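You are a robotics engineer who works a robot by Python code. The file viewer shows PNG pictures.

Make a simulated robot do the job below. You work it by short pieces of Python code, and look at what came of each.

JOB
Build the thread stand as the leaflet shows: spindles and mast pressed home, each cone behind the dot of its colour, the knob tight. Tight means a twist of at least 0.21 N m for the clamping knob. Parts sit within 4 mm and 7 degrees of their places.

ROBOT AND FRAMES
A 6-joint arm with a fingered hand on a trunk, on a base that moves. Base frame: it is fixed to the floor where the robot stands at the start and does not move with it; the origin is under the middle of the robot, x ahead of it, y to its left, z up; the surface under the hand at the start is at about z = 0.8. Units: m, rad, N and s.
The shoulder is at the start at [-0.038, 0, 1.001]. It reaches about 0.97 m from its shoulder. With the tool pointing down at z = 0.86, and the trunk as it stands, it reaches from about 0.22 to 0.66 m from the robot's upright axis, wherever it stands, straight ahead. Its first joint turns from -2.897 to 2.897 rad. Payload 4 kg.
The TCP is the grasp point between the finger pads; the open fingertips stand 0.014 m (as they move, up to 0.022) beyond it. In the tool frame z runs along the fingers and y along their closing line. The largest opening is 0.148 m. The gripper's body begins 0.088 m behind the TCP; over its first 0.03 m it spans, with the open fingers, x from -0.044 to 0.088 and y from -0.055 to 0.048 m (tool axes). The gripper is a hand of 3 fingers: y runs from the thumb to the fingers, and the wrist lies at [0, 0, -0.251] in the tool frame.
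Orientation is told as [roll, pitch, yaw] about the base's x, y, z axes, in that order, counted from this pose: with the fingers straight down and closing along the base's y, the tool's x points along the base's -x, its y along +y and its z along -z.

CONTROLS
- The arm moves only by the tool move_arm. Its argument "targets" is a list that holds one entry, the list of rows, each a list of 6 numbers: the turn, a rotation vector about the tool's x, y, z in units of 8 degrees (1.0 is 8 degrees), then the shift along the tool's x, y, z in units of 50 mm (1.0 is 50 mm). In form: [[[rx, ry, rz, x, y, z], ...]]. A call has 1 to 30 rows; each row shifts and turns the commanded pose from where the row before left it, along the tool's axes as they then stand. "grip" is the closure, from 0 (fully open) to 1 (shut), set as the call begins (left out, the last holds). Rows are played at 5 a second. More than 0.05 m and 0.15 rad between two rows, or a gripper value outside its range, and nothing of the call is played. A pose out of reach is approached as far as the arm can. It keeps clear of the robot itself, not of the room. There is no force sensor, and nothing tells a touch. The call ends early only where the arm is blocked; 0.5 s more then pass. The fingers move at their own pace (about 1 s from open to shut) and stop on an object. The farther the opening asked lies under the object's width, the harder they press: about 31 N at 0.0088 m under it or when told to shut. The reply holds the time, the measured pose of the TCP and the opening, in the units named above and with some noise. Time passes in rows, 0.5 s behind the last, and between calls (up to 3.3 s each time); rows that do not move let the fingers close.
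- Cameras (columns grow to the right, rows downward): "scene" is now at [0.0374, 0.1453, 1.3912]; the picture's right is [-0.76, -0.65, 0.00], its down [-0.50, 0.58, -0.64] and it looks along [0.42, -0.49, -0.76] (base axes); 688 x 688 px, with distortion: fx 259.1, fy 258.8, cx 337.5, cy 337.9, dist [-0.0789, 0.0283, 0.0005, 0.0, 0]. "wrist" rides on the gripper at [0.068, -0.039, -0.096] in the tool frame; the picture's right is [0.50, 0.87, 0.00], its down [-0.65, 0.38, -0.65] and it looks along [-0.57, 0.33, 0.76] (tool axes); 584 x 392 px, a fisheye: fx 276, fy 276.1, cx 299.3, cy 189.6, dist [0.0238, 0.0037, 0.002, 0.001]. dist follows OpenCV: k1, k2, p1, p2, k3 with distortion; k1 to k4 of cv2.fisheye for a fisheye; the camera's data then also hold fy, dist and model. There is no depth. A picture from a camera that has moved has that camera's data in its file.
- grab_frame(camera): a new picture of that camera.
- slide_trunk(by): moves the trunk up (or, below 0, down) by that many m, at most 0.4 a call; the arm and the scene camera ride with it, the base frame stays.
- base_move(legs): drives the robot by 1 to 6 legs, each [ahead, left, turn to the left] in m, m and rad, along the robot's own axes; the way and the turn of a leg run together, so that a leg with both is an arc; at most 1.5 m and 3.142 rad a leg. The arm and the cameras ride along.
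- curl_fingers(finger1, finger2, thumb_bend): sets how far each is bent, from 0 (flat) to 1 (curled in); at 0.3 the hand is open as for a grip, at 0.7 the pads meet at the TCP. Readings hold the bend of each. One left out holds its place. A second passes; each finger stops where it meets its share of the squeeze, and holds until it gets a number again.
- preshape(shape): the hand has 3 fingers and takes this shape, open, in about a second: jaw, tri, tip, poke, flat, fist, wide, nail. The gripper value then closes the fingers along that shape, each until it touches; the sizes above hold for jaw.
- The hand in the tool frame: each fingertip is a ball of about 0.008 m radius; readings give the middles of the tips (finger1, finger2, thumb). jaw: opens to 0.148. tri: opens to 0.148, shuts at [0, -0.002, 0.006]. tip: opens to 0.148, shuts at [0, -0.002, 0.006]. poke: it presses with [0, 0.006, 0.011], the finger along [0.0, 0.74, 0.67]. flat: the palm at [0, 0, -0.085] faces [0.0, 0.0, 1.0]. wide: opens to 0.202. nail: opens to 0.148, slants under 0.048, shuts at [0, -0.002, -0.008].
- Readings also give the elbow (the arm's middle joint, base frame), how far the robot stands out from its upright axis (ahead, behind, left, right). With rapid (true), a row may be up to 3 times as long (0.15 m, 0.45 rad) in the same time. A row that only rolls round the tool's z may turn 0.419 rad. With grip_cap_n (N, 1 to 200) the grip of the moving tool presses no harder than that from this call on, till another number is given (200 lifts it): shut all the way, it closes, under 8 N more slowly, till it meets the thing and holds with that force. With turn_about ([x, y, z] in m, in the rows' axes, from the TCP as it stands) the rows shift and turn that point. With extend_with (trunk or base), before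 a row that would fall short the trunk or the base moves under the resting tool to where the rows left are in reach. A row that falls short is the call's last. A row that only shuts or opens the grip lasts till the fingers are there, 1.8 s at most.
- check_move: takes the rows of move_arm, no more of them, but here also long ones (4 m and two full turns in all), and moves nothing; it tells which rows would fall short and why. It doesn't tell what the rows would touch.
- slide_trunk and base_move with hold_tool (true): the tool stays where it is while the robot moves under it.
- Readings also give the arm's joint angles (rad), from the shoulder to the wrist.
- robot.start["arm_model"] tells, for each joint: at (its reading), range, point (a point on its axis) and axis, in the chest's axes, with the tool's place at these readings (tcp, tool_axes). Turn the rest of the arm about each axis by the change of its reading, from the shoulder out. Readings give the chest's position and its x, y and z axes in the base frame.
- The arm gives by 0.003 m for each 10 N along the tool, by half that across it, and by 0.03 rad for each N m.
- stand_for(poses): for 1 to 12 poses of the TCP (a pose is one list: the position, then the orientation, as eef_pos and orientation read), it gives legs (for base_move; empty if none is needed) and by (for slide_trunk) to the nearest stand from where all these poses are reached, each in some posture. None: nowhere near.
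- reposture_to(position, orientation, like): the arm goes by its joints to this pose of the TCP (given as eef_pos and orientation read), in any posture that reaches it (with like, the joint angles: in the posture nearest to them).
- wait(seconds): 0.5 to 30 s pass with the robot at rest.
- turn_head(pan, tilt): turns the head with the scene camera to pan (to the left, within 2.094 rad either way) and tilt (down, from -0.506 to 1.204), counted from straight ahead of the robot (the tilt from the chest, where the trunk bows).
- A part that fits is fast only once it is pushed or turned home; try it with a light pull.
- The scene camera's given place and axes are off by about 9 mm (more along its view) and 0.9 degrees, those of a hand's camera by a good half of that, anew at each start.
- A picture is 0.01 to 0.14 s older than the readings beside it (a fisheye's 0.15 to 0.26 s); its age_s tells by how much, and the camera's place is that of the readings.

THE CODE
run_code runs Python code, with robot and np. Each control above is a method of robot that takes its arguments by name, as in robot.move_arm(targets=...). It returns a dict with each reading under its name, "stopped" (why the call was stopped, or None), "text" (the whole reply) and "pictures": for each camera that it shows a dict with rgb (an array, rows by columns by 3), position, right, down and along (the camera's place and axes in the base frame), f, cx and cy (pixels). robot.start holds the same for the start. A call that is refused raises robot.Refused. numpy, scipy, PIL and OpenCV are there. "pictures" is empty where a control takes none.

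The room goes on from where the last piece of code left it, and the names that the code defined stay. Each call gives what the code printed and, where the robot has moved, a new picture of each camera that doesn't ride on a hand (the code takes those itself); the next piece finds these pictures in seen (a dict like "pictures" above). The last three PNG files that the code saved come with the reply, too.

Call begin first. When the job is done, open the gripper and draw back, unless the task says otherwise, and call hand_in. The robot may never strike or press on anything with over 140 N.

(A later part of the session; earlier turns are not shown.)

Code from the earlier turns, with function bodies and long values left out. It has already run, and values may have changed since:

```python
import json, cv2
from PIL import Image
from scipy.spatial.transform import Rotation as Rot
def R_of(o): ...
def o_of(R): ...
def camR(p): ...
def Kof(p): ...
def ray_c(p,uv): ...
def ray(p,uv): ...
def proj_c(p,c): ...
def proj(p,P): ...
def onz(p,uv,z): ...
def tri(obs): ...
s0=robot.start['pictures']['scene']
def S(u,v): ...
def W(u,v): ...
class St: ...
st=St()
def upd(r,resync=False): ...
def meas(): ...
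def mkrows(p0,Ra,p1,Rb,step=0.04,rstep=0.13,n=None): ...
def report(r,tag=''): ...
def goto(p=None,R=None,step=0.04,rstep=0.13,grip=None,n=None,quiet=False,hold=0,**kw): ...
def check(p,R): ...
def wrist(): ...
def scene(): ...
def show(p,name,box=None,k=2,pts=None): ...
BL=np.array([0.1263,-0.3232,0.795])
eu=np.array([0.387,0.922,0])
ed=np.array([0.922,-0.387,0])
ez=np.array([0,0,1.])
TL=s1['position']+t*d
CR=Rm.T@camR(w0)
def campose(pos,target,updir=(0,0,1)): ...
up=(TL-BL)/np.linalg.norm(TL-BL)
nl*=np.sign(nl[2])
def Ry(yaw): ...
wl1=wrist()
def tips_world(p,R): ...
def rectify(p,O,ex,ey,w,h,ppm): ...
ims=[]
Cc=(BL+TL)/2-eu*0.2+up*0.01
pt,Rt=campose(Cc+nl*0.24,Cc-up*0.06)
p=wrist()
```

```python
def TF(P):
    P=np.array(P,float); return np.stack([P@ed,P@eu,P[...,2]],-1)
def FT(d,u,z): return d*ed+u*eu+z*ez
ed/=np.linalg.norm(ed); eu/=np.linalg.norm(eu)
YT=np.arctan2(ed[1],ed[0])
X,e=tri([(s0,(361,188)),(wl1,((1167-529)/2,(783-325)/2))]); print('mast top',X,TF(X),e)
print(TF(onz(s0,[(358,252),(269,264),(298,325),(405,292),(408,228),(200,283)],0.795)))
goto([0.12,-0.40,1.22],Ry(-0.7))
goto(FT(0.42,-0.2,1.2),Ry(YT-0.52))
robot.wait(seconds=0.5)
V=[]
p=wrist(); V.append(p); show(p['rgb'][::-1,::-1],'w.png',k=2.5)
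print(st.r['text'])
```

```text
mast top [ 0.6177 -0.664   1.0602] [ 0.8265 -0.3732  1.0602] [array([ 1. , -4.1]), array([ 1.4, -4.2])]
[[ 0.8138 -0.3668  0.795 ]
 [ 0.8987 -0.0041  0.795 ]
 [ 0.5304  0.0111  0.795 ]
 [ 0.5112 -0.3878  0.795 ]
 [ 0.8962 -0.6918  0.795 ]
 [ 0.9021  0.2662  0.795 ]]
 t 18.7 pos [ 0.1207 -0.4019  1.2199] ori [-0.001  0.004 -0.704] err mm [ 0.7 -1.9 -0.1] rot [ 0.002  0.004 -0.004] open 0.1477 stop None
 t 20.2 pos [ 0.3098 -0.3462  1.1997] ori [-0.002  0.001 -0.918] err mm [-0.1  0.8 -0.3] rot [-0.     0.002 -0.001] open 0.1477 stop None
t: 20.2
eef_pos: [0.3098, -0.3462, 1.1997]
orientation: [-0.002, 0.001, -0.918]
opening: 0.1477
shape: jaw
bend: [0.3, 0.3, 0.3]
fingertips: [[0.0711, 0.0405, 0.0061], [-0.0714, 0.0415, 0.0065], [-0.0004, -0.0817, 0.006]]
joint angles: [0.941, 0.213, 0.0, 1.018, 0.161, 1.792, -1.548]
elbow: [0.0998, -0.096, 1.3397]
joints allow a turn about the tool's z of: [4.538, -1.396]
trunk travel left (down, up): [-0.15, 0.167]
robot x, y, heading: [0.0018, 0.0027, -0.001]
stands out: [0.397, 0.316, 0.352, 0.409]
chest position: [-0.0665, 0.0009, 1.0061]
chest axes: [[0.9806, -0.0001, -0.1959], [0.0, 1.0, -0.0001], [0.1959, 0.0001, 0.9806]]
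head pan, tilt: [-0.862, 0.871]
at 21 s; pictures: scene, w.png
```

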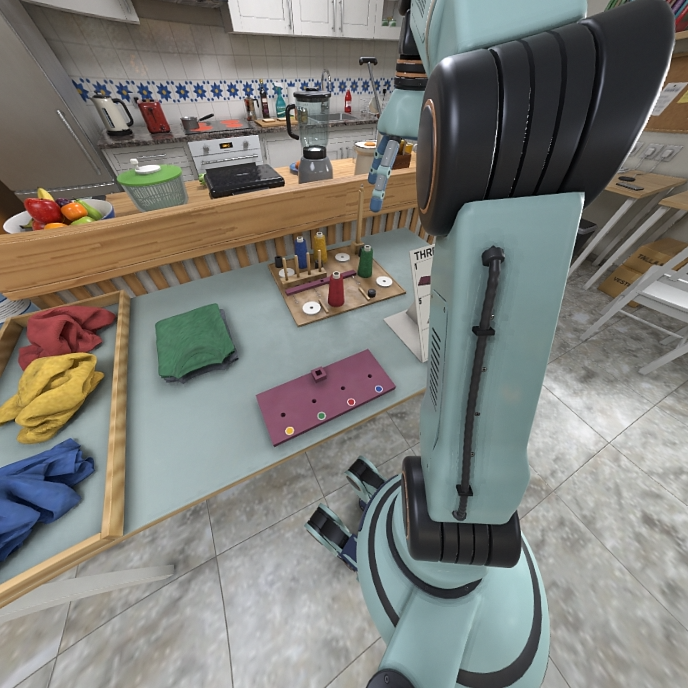

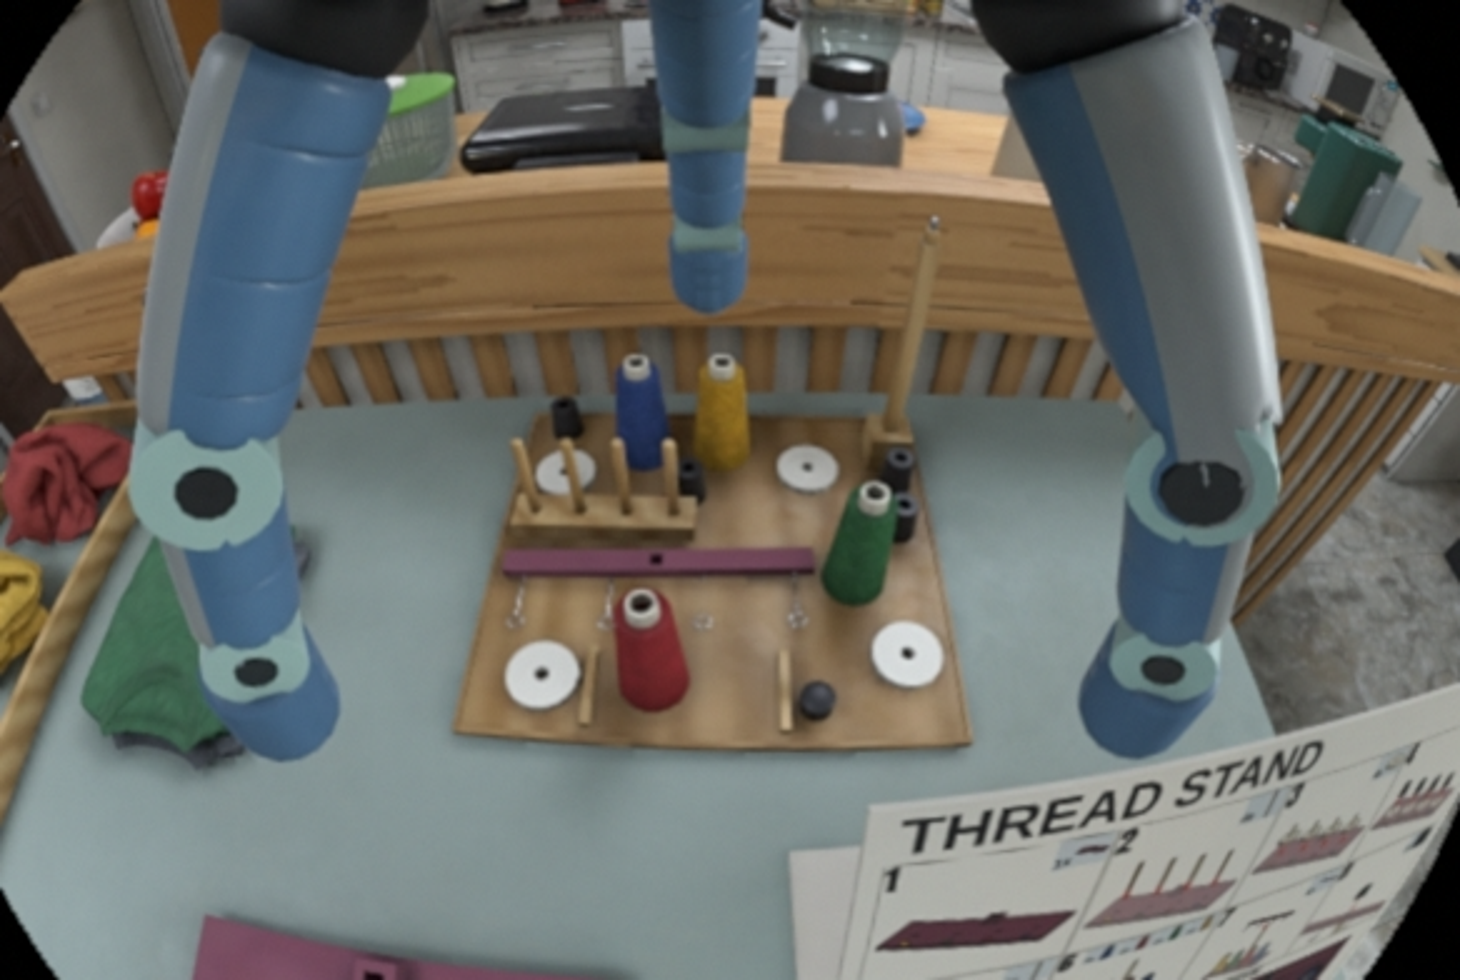

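```python
views=[((0.47,-0.08,1.14),(0.72,-0.10,0.8)),((0.66,-0.08,1.14),(0.76,-0.10,0.8)),((0.62,-0.25,1.15),(0.70,-0.28,0.8))]
for i,(c,t) in enumerate(views):
    pt,Rt=campose(FT(*c),FT(*t),ed)
    print(TF(pt),o_of(Rt),TF(tips_world(pt,Rt)))
    tx=check(pt,Rt); print(tx)
    if not tx.startswith('every'): continue
    goto(pt,Rt); upd(robot.wait(seconds=0.5))
    p=wrist(); V.append(p); show(p['rgb'][::-1,::-1],f'w{i}.png',k=2.5)
```

```text
[ 0.5407 -0.0862  1.0384] [-0.0905  0.0379 -0.9241] [[ 0.4989 -0.0159  1.0313]
 [ 0.6225 -0.0866  1.0254]
 [ 0.4999 -0.1572  1.0398]]
every row is in reach
fingertips at the last pose, as now bent (base frame): [[0.454, -0.208, 1.031], [0.54, -0.321, 1.025], [0.4, -0.338, 1.039]]
 t 22.3 pos [ 0.4645 -0.2896  1.038 ] ori [-0.095  0.037 -0.923] err mm [-0.7 -0.9 -0.4] rot [-0.003  0.003  0.001] open 0.1477 stop None
[ 0.6917 -0.0872  1.0204] [-0.2757  0.3338 -0.9794] [[ 0.6515 -0.0161  1.0277]
 [ 0.7643 -0.0893  0.9804]
 [ 0.6525 -0.1575  1.0358]]
would fall short: row 2, 3, 4 (row 2: joint 5 at its end (1 is at the shoulder); short by 0.03 m and 0.07 rad; no clear posture reaches the last pose from here; it does with the base 0.2 m ahead and 0.0 to the left and the trunk moved by 0.15; with extend_with the robot looks for a place from which the rows are in reach)
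fingertips at the last pose, as now bent (base frame): [[0.595, -0.267, 1.027], [0.67, -0.379, 0.981], [0.54, -0.398, 1.036]]
[ 0.6443 -0.2606  1.0289] [-0.336   0.3698 -1.0046] [[ 0.6049 -0.1891  1.0368]
 [ 0.7142 -0.2641  0.9846]
 [ 0.6058 -0.3302  1.0486]]
would fall short: row 2, 3, 4, 5, 6 (row 2: joint 5 at its end (1 is at the shoulder); short by 0.004 m and 0.0 rad; no clear posture reaches the last pose from here; it does with the base 0.141 m ahead and -0.141 to the left and the trunk moved by 0.15; with extend_with the robot looks for a place from which the rows are in reach)
fingertips at the last pose, as now bent (base frame): [[0.485, -0.408, 1.036], [0.556, -0.52, 0.985], [0.43, -0.539, 1.048]]
at 23 s; pictures: scene, w0.png
```

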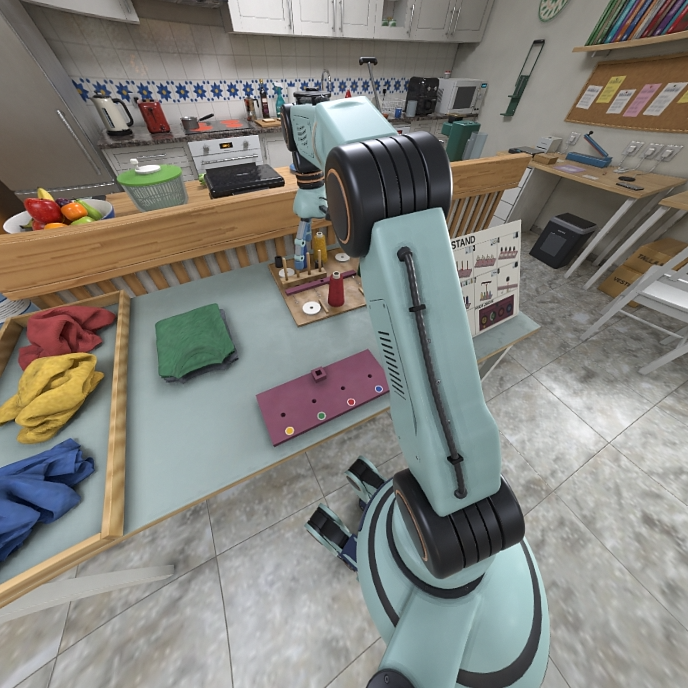

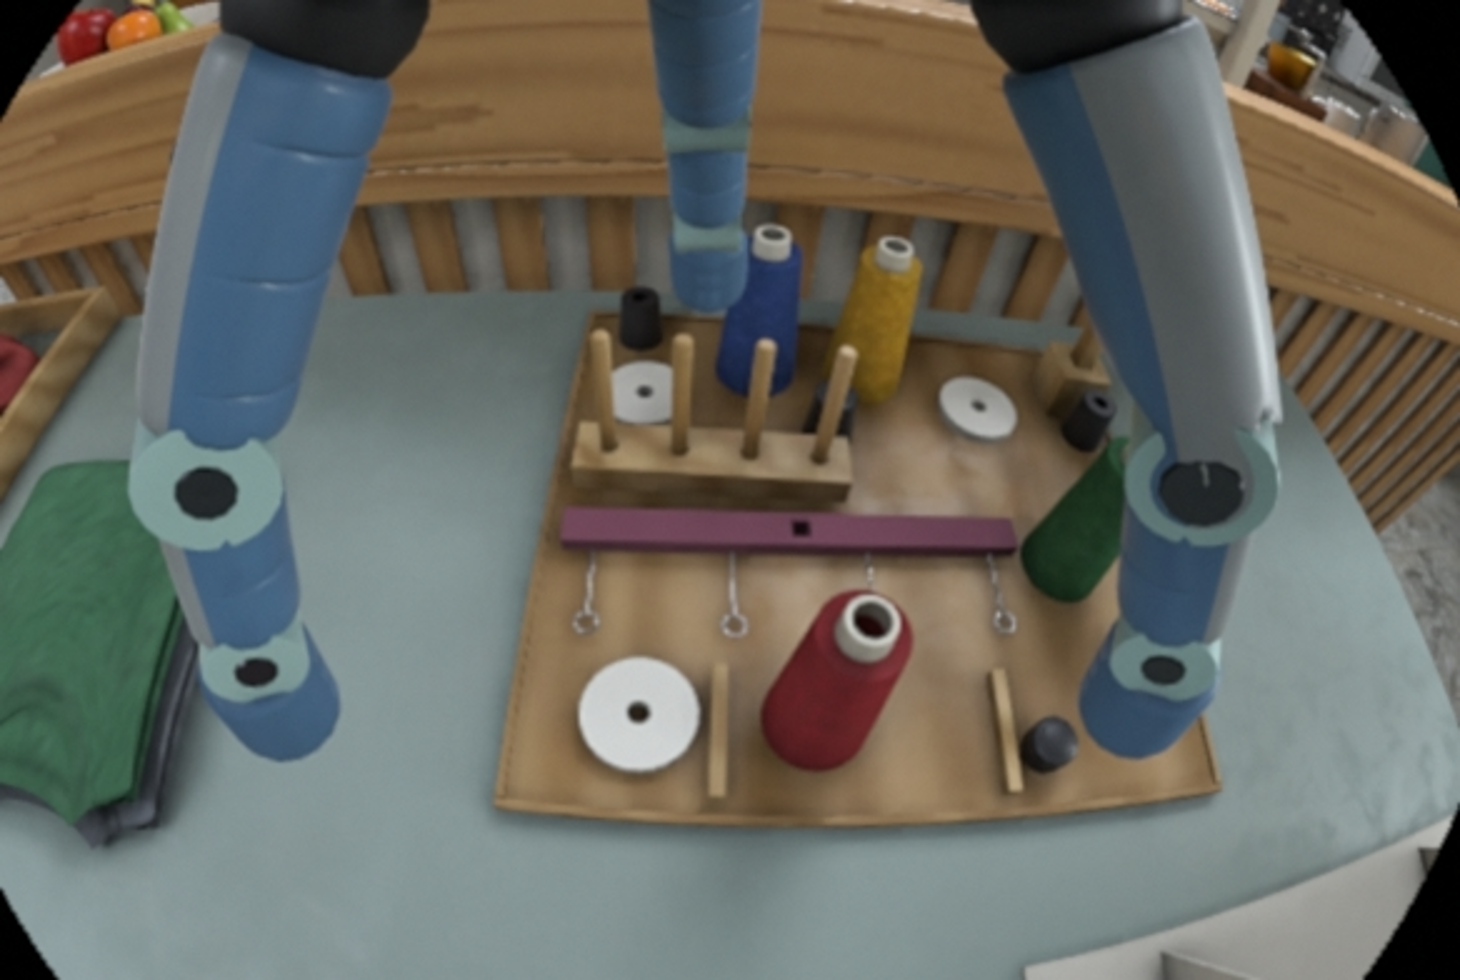

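```python
from scipy.optimize import least_squares
AM=robot.start['arm_model']
Q0=np.array(AM['at']); RNG=np.array(AM['range']); PTS=np.array(AM['point']); AXS=np.array(AM['axis'])
def chest(r=None):
    r=r or st.r
    return np.array(r['chest position']),np.array(r['chest axes']).T
def fk(q,ch=None,all=False):
    cp,cR=ch or chest()
    R=np.eye(3); t=np.zeros(3); js=[]
    for i in range(7):
        js.append(cp+cR@(R@PTS[i]+t))
        if i==2: continue
        Ri=Rot.from_rotvec(AXS[i]/np.linalg.norm(AXS[i])*(q[i]-Q0[i])).as_matrix()
        t=t+R@(PTS[i]-Ri@PTS[i]); R=R@Ri
    p=cp+cR@(R@np.array(AM['tcp'])+t); RR=cR@R@np.array(AM['tool_axes']).T
    return (p,RR,np.array(js)) if all else (p,RR)
print(fk(st.r['joint angles'],all=True),meas())
IDX=[0,1,3,4,5,6]
def ik(p,R,ch=None,q0=None):
    q0=np.array(st.r['joint angles'] if q0 is None else q0)
    def f(x):
        q=np.zeros(7); q[IDX]=x; a,b=fk(q,ch)
        return np.r_[a-p,0.2*Rot.from_matrix(b@R.T).as_rotvec()]
    s=least_squares(f,np.clip(q0[IDX],RNG[IDX,0]+1e-3,RNG[IDX,1]-1e-3),bounds=(RNG[IDX,0],RNG[IDX,1]))
    q=np.zeros(7); q[IDX]=s.x
    return q,np.linalg.norm(s.fun)
for d,u,z in [(0.86,-0.04,0.83),(0.8,-0.28,0.8),(0.82,-0.37,1.1),(0.75,-0.1,0.9)]:
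    print(d,u,z,robot.stand_for(poses=[list(FT(d,u,z))+[0,0,YT-0.5]])['text'])
print(TF(onz(s0,[(125,535),(435,385),(300,458)],0.795)))
```

```text
(array([ 0.4646, -0.2886,  1.0369]), array([[-0.6052,  0.7903, -0.0961],
       [ 0.7952,  0.6058, -0.0257],
       [ 0.0379, -0.092 , -0.995 ]]), array([[-0.0698,  0.0008,  0.836 ],
       [-0.037 ,  0.0008,  1.0002],
       [ 0.0238, -0.0249,  1.0911],
       [ 0.1909, -0.1029,  1.2812],
       [ 0.2897, -0.1592,  1.3084],
       [ 0.4887, -0.2822,  1.2864],
       [ 0.482 , -0.284 ,  1.2166]])) (array([ 0.4642, -0.2898,  1.0381]), array([[-0.6022,  0.7925, -0.0967],
       [ 0.7974,  0.6029, -0.0244],
       [ 0.039 , -0.0918, -0.995 ]]))
0.86 -0.04 0.83 legs: [[0.15, -0.375, 0.0], [0.0, 0.0, 0.524]]
by: -0.1
0.8 -0.28 0.8 legs: [[0.15, -0.375, 0.0], [0.0, 0.0, 0.524]]
by: -0.1
0.82 -0.37 1.1 legs: None
by: None
0.75 -0.1 0.9 legs: [[0.15, -0.15, 0.0]]
by: -0.1
[[ 0.1705  0.5028  0.795 ]
 [ 0.1667 -0.2336  0.795 ]
 [ 0.1562  0.1512  0.795 ]]
at 23 s; pictures: scene
```

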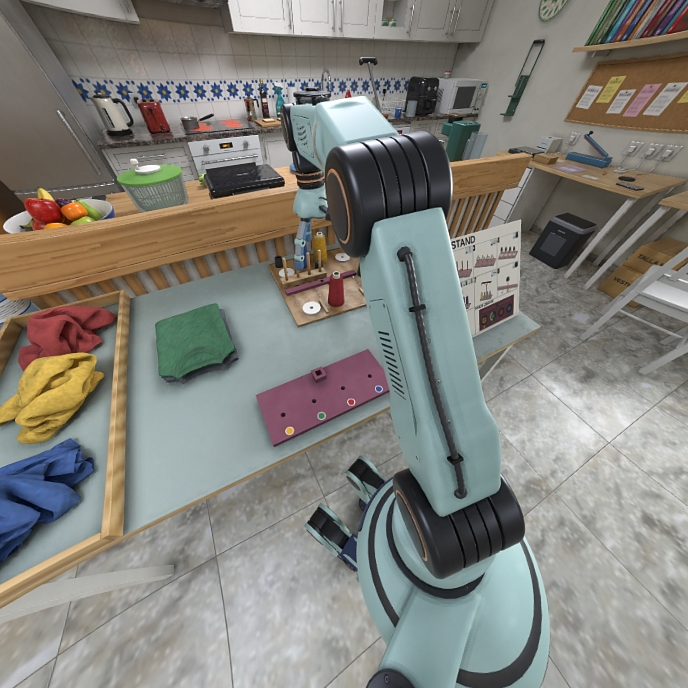

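```python
goto(FT(0.40,-0.1,1.2),Ry(-0.9))
goto([0.12,-0.40,1.22],Ry(-1.9))
goto([-0.08,-0.46,1.2],Ry(-3.3))
goto([-0.08,-0.48,1.15],Ry(-4.6))
pt,Rt=campose(np.array([-0.12,-0.55,1.15]),np.array([0.03,0,0.72]))
print(pt,o_of(Rt),check(pt,Rt))
goto(pt,Rt); upd(robot.wait(seconds=0.5))
wr=wrist(); show(wr['rgb'][::-1,::-1],'w.png',k=2.5); print(st.r['text'])
```

```text
t 24.4 pos [ 0.3311 -0.2461  1.1974] ori [ 0.003  0.001 -0.906] err mm [ 1.   0.9 -2.6] rot [ 0.003 -0.002 -0.006] open 0.1477 stop None
 t 26.5 pos [ 0.1189 -0.4001  1.2193] ori [ 0.005  0.003 -1.9  ] err mm [-1.1 -0.1 -0.7] rot [ 0.001 -0.006 -0.   ] open 0.1477 stop None
 t 29.2 pos [-0.0789 -0.4602  1.1996] ori [0.    0.002 2.981] err mm [ 1.1 -0.2 -0.4] rot [-0.    -0.002 -0.002] open 0.1477 stop None
 t 31.6 pos [-0.0806 -0.4803  1.1499] ori [-0.003  0.002  1.679] err mm [-0.6 -0.3 -0.1] rot [-0.002 -0.003 -0.004] open 0.1477 stop None
[-0.0943 -0.4565  1.0728] [ 0.1071 -0.1848  0.7719] every row is in reach
fingertips at the last pose, as now bent (base frame): [[-0.173, -0.475, 1.058], [-0.073, -0.378, 1.084], [-0.036, -0.512, 1.058]]
 t 33.7 pos [-0.0943 -0.4551  1.0713] ori [ 0.11  -0.182  0.766] err mm [-0.   1.4 -1.5] rot [ 0.     0.004 -0.005] open 0.1477 stop None
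t: 34.2
eef_pos: [-0.0941, -0.4551, 1.0715]
orientation: [0.111, -0.184, 0.769]
opening: 0.1477
shape: jaw
bend: [0.3, 0.3, 0.3]
fingertips: [[0.0711, 0.0405, 0.0061], [-0.0714, 0.0415, 0.0065], [-0.0004, -0.0817, 0.006]]
joint angles: [1.822, 0.389, 0.0, 1.395, 0.187, 1.623, 2.075]
elbow: [-0.0157, -0.1727, 1.3351]
trunk travel left (down, up): [-0.15, 0.167]
robot x, y, heading: [0.0018, 0.0027, -0.001]
stands out: [0.26, 0.316, 0.352, 0.583]
chest position: [-0.0663, 0.0008, 1.0061]
chest axes: [[0.9806, 0.0, -0.1961], [0.0, 1.0, 0.0], [0.1961, 0.0, 0.9806]]
head pan, tilt: [-0.862, 0.871]
at 34 s; pictures: scene, w.png
```

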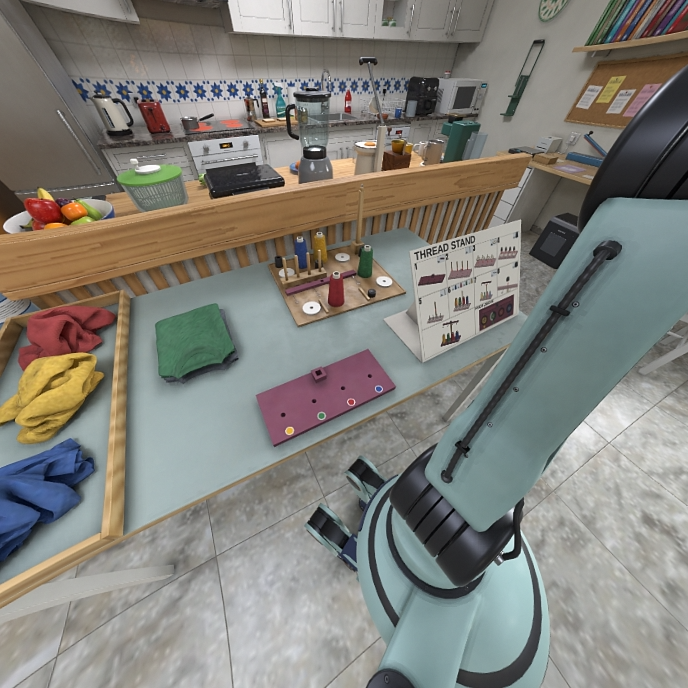

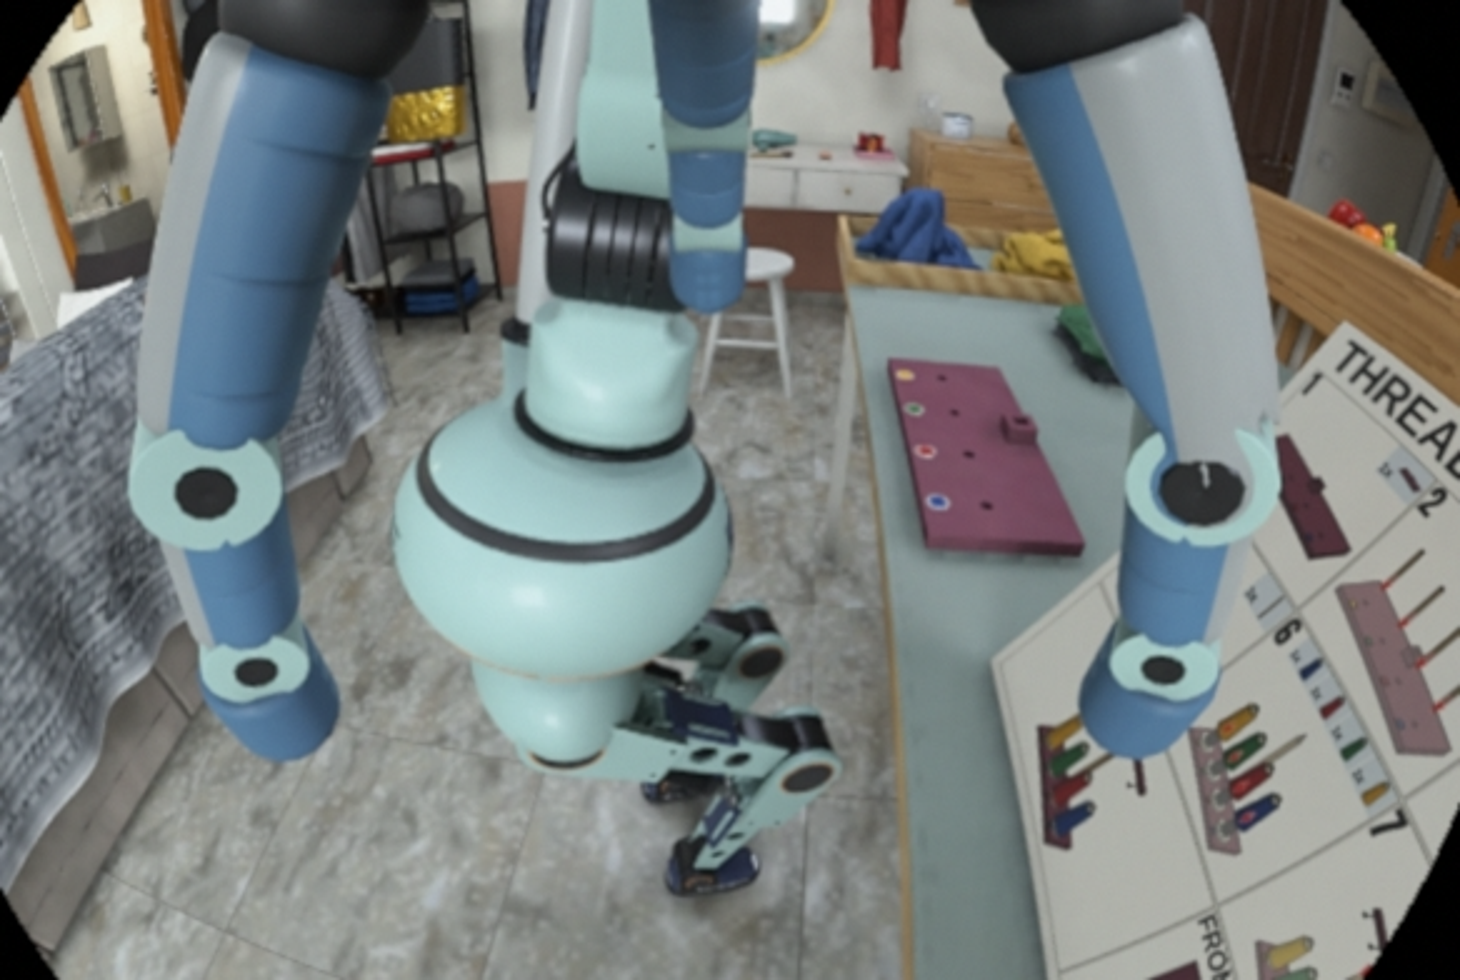

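```python
TR=[(0,)+chest()]
r=upd(robot.slide_trunk(by=0.08,hold_tool=True)); print(r['text']); TR.append((0.08,)+chest())
r=upd(robot.slide_trunk(by=0.08,hold_tool=True)); print(r['text']); TR.append((0.16,)+chest())
w_up=wrist(); show(w_up['rgb'][::-1,::-1],'w0.png',k=2)
r=upd(robot.slide_trunk(by=-0.21,hold_tool=True)); print(r['text']); TR.append((-0.05,)+chest())
w_dn=wrist(); show(w_dn['rgb'][::-1,::-1],'w1.png',k=2)
```

```text
t: 36.1
eef_pos: [-0.0941, -0.4552, 1.071]
orientation: [0.111, -0.184, 0.769]
opening: 0.1477
shape: jaw
bend: [0.3, 0.3, 0.3]
fingertips: [[0.0711, 0.0405, 0.0061], [-0.0714, 0.0415, 0.0065], [-0.0004, -0.0817, 0.006]]
joint angles: [1.789, 0.419, 0.0, 1.564, 0.169, 1.415, 2.079]
elbow: [-0.021, -0.1843, 1.408]
trunk travel left (down, up): [-0.23, 0.087]
robot x, y, heading: [0.0018, 0.0027, -0.001]
stands out: [0.26, 0.301, 0.352, 0.583]
chest position: [-0.0625, -0.0003, 1.0826]
chest axes: [[0.986, 0.0, -0.1665], [0.0, 1.0, 0.0], [0.1665, 0.0, 0.986]]
head pan, tilt: [-0.862, 0.871]
t: 38.0
eef_pos: [-0.0942, -0.4552, 1.0714]
orientation: [0.11, -0.183, 0.771]
opening: 0.1477
shape: jaw
bend: [0.3, 0.3, 0.3]
fingertips: [[0.0711, 0.0405, 0.0061], [-0.0714, 0.0415, 0.0065], [-0.0004, -0.0817, 0.006]]
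joint angles: [1.785, 0.501, 0.0, 1.677, 0.091, 1.197, 2.096]
elbow: [-0.0285, -0.2113, 1.4796]
trunk travel left (down, up): [-0.31, 0.007]
robot x, y, heading: [0.0018, 0.0027, -0.001]
stands out: [0.26, 0.26, 0.352, 0.583]
chest position: [-0.0384, 0.0016, 1.1647]
chest axes: [[0.9968, 0.0, -0.0805], [0.0, 1.0, 0.0], [0.0805, 0.0, 0.9968]]
head pan, tilt: [-0.862, 0.871]
t: 41.6
eef_pos: [-0.095, -0.4549, 1.0714]
orientation: [0.11, -0.182, 0.769]
opening: 0.1477
shape: jaw
bend: [0.3, 0.3, 0.3]
fingertips: [[0.0711, 0.0405, 0.0061], [-0.0714, 0.0415, 0.0065], [-0.0004, -0.0817, 0.006]]
joint angles: [1.866, 0.405, 0.0, 1.236, 0.199, 1.778, 2.059]
elbow: [-0.0121, -0.1742, 1.2828]
trunk travel left (down, up): [-0.1, 0.217]
robot x, y, heading: [0.0018, 0.0027, -0.001]
stands out: [0.26, 0.317, 0.352, 0.583]
chest position: [-0.0609, 0.0001, 0.9565]
chest axes: [[0.9765, 0.0, -0.2156], [0.0, 1.0, 0.0], [0.2156, 0.0, 0.9765]]
head pan, tilt: [-0.862, 0.871]
at 42 s; pictures: scene, w0.png, w1.png
```

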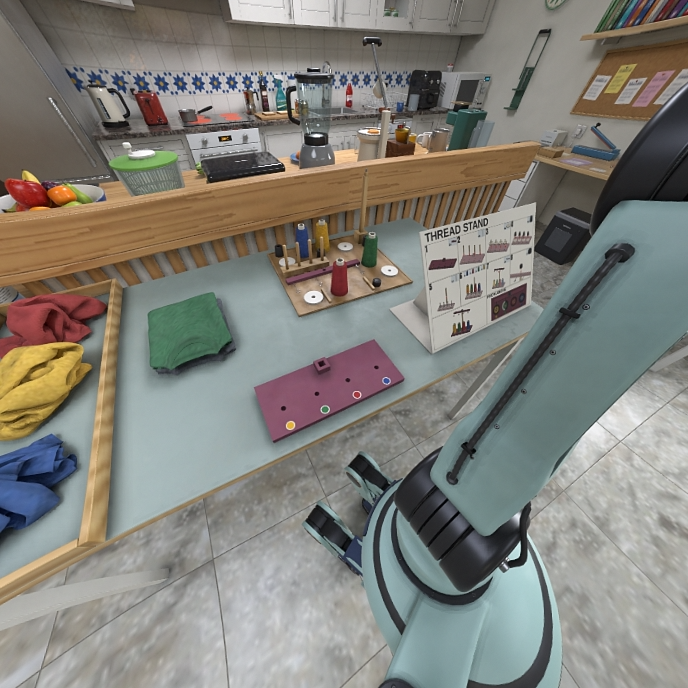

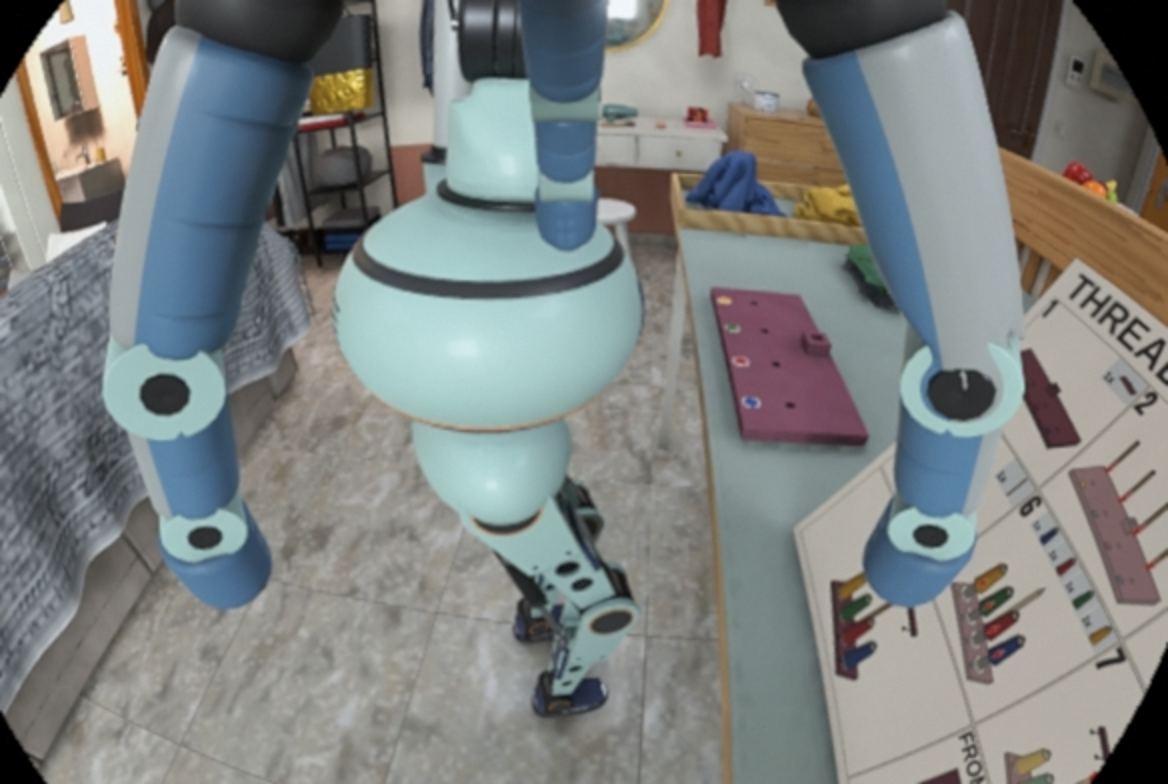

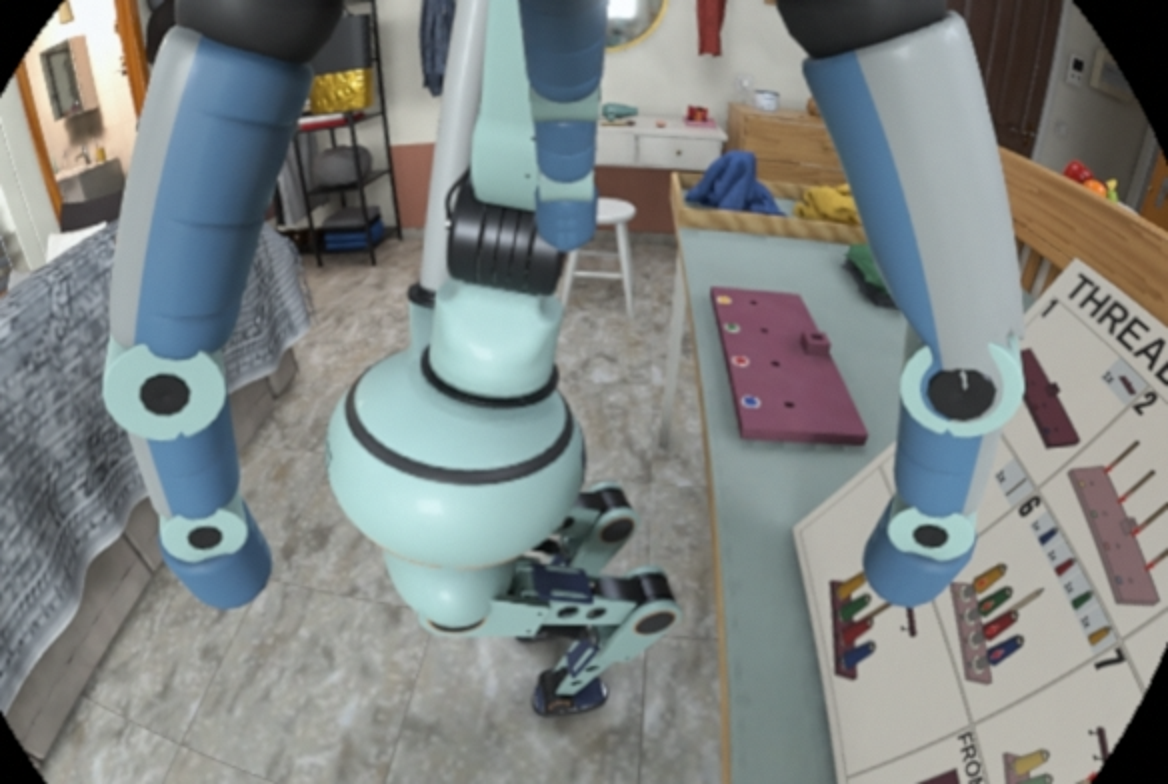

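```python
r=upd(robot.slide_trunk(by=0.05,hold_tool=True))
goto([-0.08,-0.48,1.18],Ry(-4.6))
goto([-0.08,-0.46,1.2],Ry(-3.3))
goto([0.12,-0.40,1.22],Ry(-1.9))
goto(FT(0.36,-0.05,1.2),Ry(-0.9))
def snap(t=0.5,n=1):
    rs=[]; ims=[]
    upd(robot.wait(seconds=t)); 
    for i in range(n):
        p=wrist(); ims.append(p['rgb'].astype(np.float32)); rs.append(p)
    p=dict(rs[-1]); p['rgb']=np.clip(np.mean(ims,0)+.5,0,255).astype(np.uint8)
    p['tp'],p['tR']=meas(); p['nom']=(np.array(p['position']),camR(p)); p['r']=st.r
    return p
a=snap(); b=wrist(); c=wrist()
print(a['position'],b['position'],c['position'],np.abs(b['rgb'].astype(int)-c['rgb']).mean())
for i in range(5):
    r=robot.wait(seconds=0.5); print(r['eef_pos'],r['orientation'],r['joint angles'],wrist()['position'])
```

```text
 t 45.1 pos [-0.0809 -0.4799  1.1783] ori [ 0.005 -0.001  1.686] err mm [-0.9  0.1 -1.7] rot [0.    0.005 0.003] open 0.1477 stop None
 t 47.6 pos [-0.0798 -0.459   1.1994] ori [0.    0.003 2.985] err mm [ 0.2  1.  -0.6] rot [-0.    -0.003  0.002] open 0.1477 stop None
 t 50.2 pos [ 0.1214 -0.4005  1.2182] ori [ 0.002 -0.004 -1.901] err mm [ 1.4 -0.5 -1.8] rot [-0.004 -0.001 -0.001] open 0.1477 stop None
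 t 52.2 pos [ 0.3149 -0.1846  1.1998] ori [-0.005  0.002 -0.901] err mm [ 2.3  0.8 -0.2] rot [-0.002  0.005 -0.001] open 0.1477 stop None
[ 0.2411 -0.1574  1.2961] [ 0.2411 -0.1574  1.2961] [ 0.2411 -0.1574  1.2961] 1.2718744175752492
[0.3147, -0.1843, 1.1997] [-0.001, 0.0, -0.905] [0.628, -0.112, 0.0, 1.389, 0.117, 1.703, -1.271] [ 0.2411 -0.1574  1.2961]
[0.3147, -0.1843, 1.1997] [-0.001, 0.0, -0.905] [0.628, -0.112, 0.0, 1.389, 0.117, 1.703, -1.271] [ 0.2411 -0.1574  1.2961]
[0.3147, -0.1843, 1.1997] [-0.001, 0.0, -0.905] [0.628, -0.112, 0.0, 1.389, 0.117, 1.703, -1.271] [ 0.2411 -0.1574  1.2961]
[0.3147, -0.1843, 1.1997] [-0.001, 0.0, -0.905] [0.628, -0.112, 0.0, 1.389, 0.117, 1.703, -1.271] [ 0.2411 -0.1574  1.2961]
[0.3147, -0.1843, 1.1997] [-0.001, 0.0, -0.905] [0.628, -0.112, 0.0, 1.389, 0.117, 1.703, -1.271] [ 0.2411 -0.1574  1.2961]
at 55 s; pictures: scene
```

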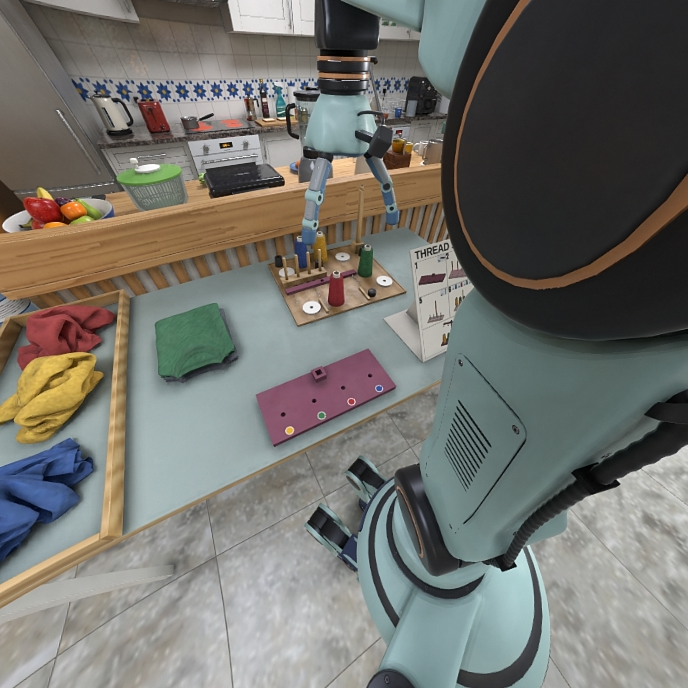

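```python
CAL=[]
def viewpose(target,az,el,dist):
    a=np.array([np.cos(az)*np.cos(el),np.sin(az)*np.cos(el),-np.sin(el)])
    return campose(target-a*dist,target,np.array([np.cos(az),np.sin(az),0])*np.sin(el)+ez*np.cos(el))
PC=FT(0.26,0.035,0.80)
plan=[]
for azd,eld,dist,du in [(0,70,0.30,0),(0,80,0.22,0.04),(30,65,0.26,0),(60,65,0.24,0.03),(95,60,0.25,0.03),(-30,70,0.25,0.0),(-60,55,0.26,0.03),(-90,50,0.28,0.02),(-90,70,0.22,0.03),(-130,50,0.26,0.02),(-170,45,0.25,0.03),(-180,65,0.23,0.03),(-220,50,0.25,0.05)]:
    pt,Rt=viewpose(PC+eu*du,YT+np.radians(azd),np.radians(eld),dist)
    q,e=ik(pt,Rt)
    if e>1e-3:
        q2=np.array(st.r['joint angles']); q2[6]=2; q,e=ik(pt,Rt,q0=q2)
    print(azd,eld,TF(pt),q,round(e,4),tips_world(pt,Rt)[:,2].min())
    plan.append((pt,Rt,e))
```

```text
0 70 [0.1967 0.0348 0.9644] [ 0.2829 -0.2281  0.      2.2437  0.0968  1.2978 -0.9817] 0.0 0.9290154635035086
0 80 [0.2401 0.0748 0.8941] [ 0.1925  0.1267  0.      2.0882  0.1448  1.2646 -0.9313] 0.0 0.8462566660207601
30 65 [0.2077 0.0046 0.922 ] [ 0.2534 -0.215   0.      2.351  -0.0597  1.0698 -1.394 ] 0.0 0.8932831273085529
60 65 [0.2342 0.0198 0.9038] [ 0.1104 -0.157   0.      2.3459 -0.2034  0.9662 -1.6749] 0.0 0.8751569715678198
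95 60 [ 0.266  -0.0006  0.9076] [ 0.2224 -0.2064  0.      2.3743 -0.1993  0.8068 -2.3873] 0.0 0.8857683009824786
-30 70 [0.2199 0.0579 0.9174] [ 0.3494 -0.1226  0.      2.2907  0.2885  1.1162 -0.6513] 0.0 0.8820308324642131
-60 55 [0.2194 0.1348 0.9096] [-0.0556 -0.2377  0.      2.3853  0.1236  0.8076  0.365 ] 0.0 0.8948553244108685
-90 50 [0.2598 0.1579 0.9175] [-0.1395 -0.1445  0.      2.2476 -0.0212  0.836   1.071 ] 0.0 0.9098810763698155
-90 70 [0.2598 0.101  0.8892] [ 0.3405 -0.1503  0.      2.4331  0.6464  0.7586  0.0906] 0.0 0.8538400538406359
-130 50 [0.3177 0.1241 0.9021] [ 0.0303 -0.0347  0.      2.1598  0.0178  0.8071  1.5762] 0.0 0.894560187507436
-170 45 [0.3501 0.0811 0.8868] [0.1716 0.0825 0.     2.0536 0.0494 0.8847 2.1141] 0.0 0.8776499199054144
-180 65 [0.3078 0.0652 0.8948] [ 0.1299 -0.2123  0.      2.4458 -0.1091  0.4486  2.459 ] 0.0 0.8660938936974533
-220 50 [0.3242 0.0314 0.8945] [ 0.2916 -0.0512  0.      2.2198  0.068   0.7744  2.8546] 0.0 0.8868997430762462
at 55 s; pictures: none, as the robot has not moved
```

```python
for pt,Rt,e in plan:
    pt=pt+ez*0.012
    tx=check(pt,Rt)
    if not tx.startswith('every'): print('skip',tx); continue
    goto(pt,Rt,step=0.03,quiet=True)
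    p=snap(0.7); CAL.append(p)
    print(np.round((p['tp']-st.p)*1000,1),Rot.from_matrix(p['tR']@st.R.T).as_rotvec(),p['tR'].T@(p['position']-p['tp']),Rot.from_matrix(p['tR'].T@camR(p)@CR.T).as_rotvec(), np.round((fk(p['r']['joint angles'])[0]-p['tp'])*1000,1))
def mosaic(ims,nc):
    ims=list(ims)
    while len(ims)%nc: ims.append(np.zeros_like(ims[0]))
    return np.vstack([np.hstack(ims[i:i+nc]) for i in range(0,len(ims),nc)])
Image.fromarray(mosaic([rectify(p,FT(0.37,0.22,0.803),-eu,-ed,0.38,0.2,1200) for p in CAL],3)).save('m.png')
```

```text
[-0.4 -0.9 -2.4] [-0.002  -0.002   0.0004] [ 0.0694 -0.0403 -0.0965] [-0.0008 -0.0014 -0.0013] [-1.3  1.2  0.7]
[-0.1  0.5 -0.5] [-0.0022 -0.0017 -0.0042] [ 0.0666 -0.039  -0.0947] [-0.0002 -0.0007  0.0001] [ 0.5  0.3 -0.9]
[-0.6  2.8  0.7] [0.0015 0.0046 0.0033] [ 0.0664 -0.0406 -0.0959] [ 0.0005 -0.0007  0.0001] [ 0.6 -1.5 -1.3]
[-0.3  2.3 -0.4] [-0.0035  0.0005 -0.0016] [ 0.0675 -0.0405 -0.0959] [-0.0017  0.0008 -0.0022] [-1.1 -1.2 -0.9]
[ 0.4  1.5 -1.1] [-0.0022 -0.0048 -0.0045] [ 0.0686 -0.0406 -0.0968] [-0.0017 -0.     -0.0033] [-0.7 -1.2 -0.1]
[-0.2 -0.1 -1.4] [-0.0016 -0.0016  0.0006] [ 0.0674 -0.0399 -0.0969] [ 0.0013 -0.0004 -0.0017] [-0.4  1.  -0.1]
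[-0.8  0.  -0.8] [ 0.0046 -0.0028 -0.0026] [ 0.0664 -0.041  -0.0967] [-0.0037  0.0004 -0.0028] [-0.9 -0.2 -0.1]
[ 0.8  0.3 -2. ] [ 0.0012  0.0048 -0.0001] [ 0.067  -0.0409 -0.0973] [-0.0015 -0.0002 -0.0015] [-1.4  0.2  0.1]
[ 1.2  1.8 -1.7] [-0.001   0.0039  0.0008] [ 0.0682 -0.0401 -0.0961] [ 0.0001 -0.0012 -0.0004] [-0.6  0.5  0.2]
[ 1.   0.  -2.4] [-0.0004 -0.0049 -0.0001] [ 0.0665 -0.0388 -0.0967] [-0.0009 -0.0031 -0.0011] [-1.2 -0.3  1.2]
[-0.3  0.6 -1.1] [-0.0001  0.0007  0.0002] [ 0.0677 -0.0387 -0.0965] [-0.0002 -0.0016 -0.0021] [-0.3 -0.1 -0.1]
[ 0.   0.7 -0.2] [-0.0001  0.0005 -0.002 ] [ 0.0666 -0.038  -0.0953] [-0.0012 -0.0001  0.0003] [-0.7 -0.3 -1.5]
[ 1.3 -0.4  0.1] [-0.0039  0.0013 -0.0004] [ 0.0674 -0.0367 -0.0955] [0.001  0.0003 0.0006] [-1.7  0.5 -1. ]
at 86 s; pictures: scene, m.png
```

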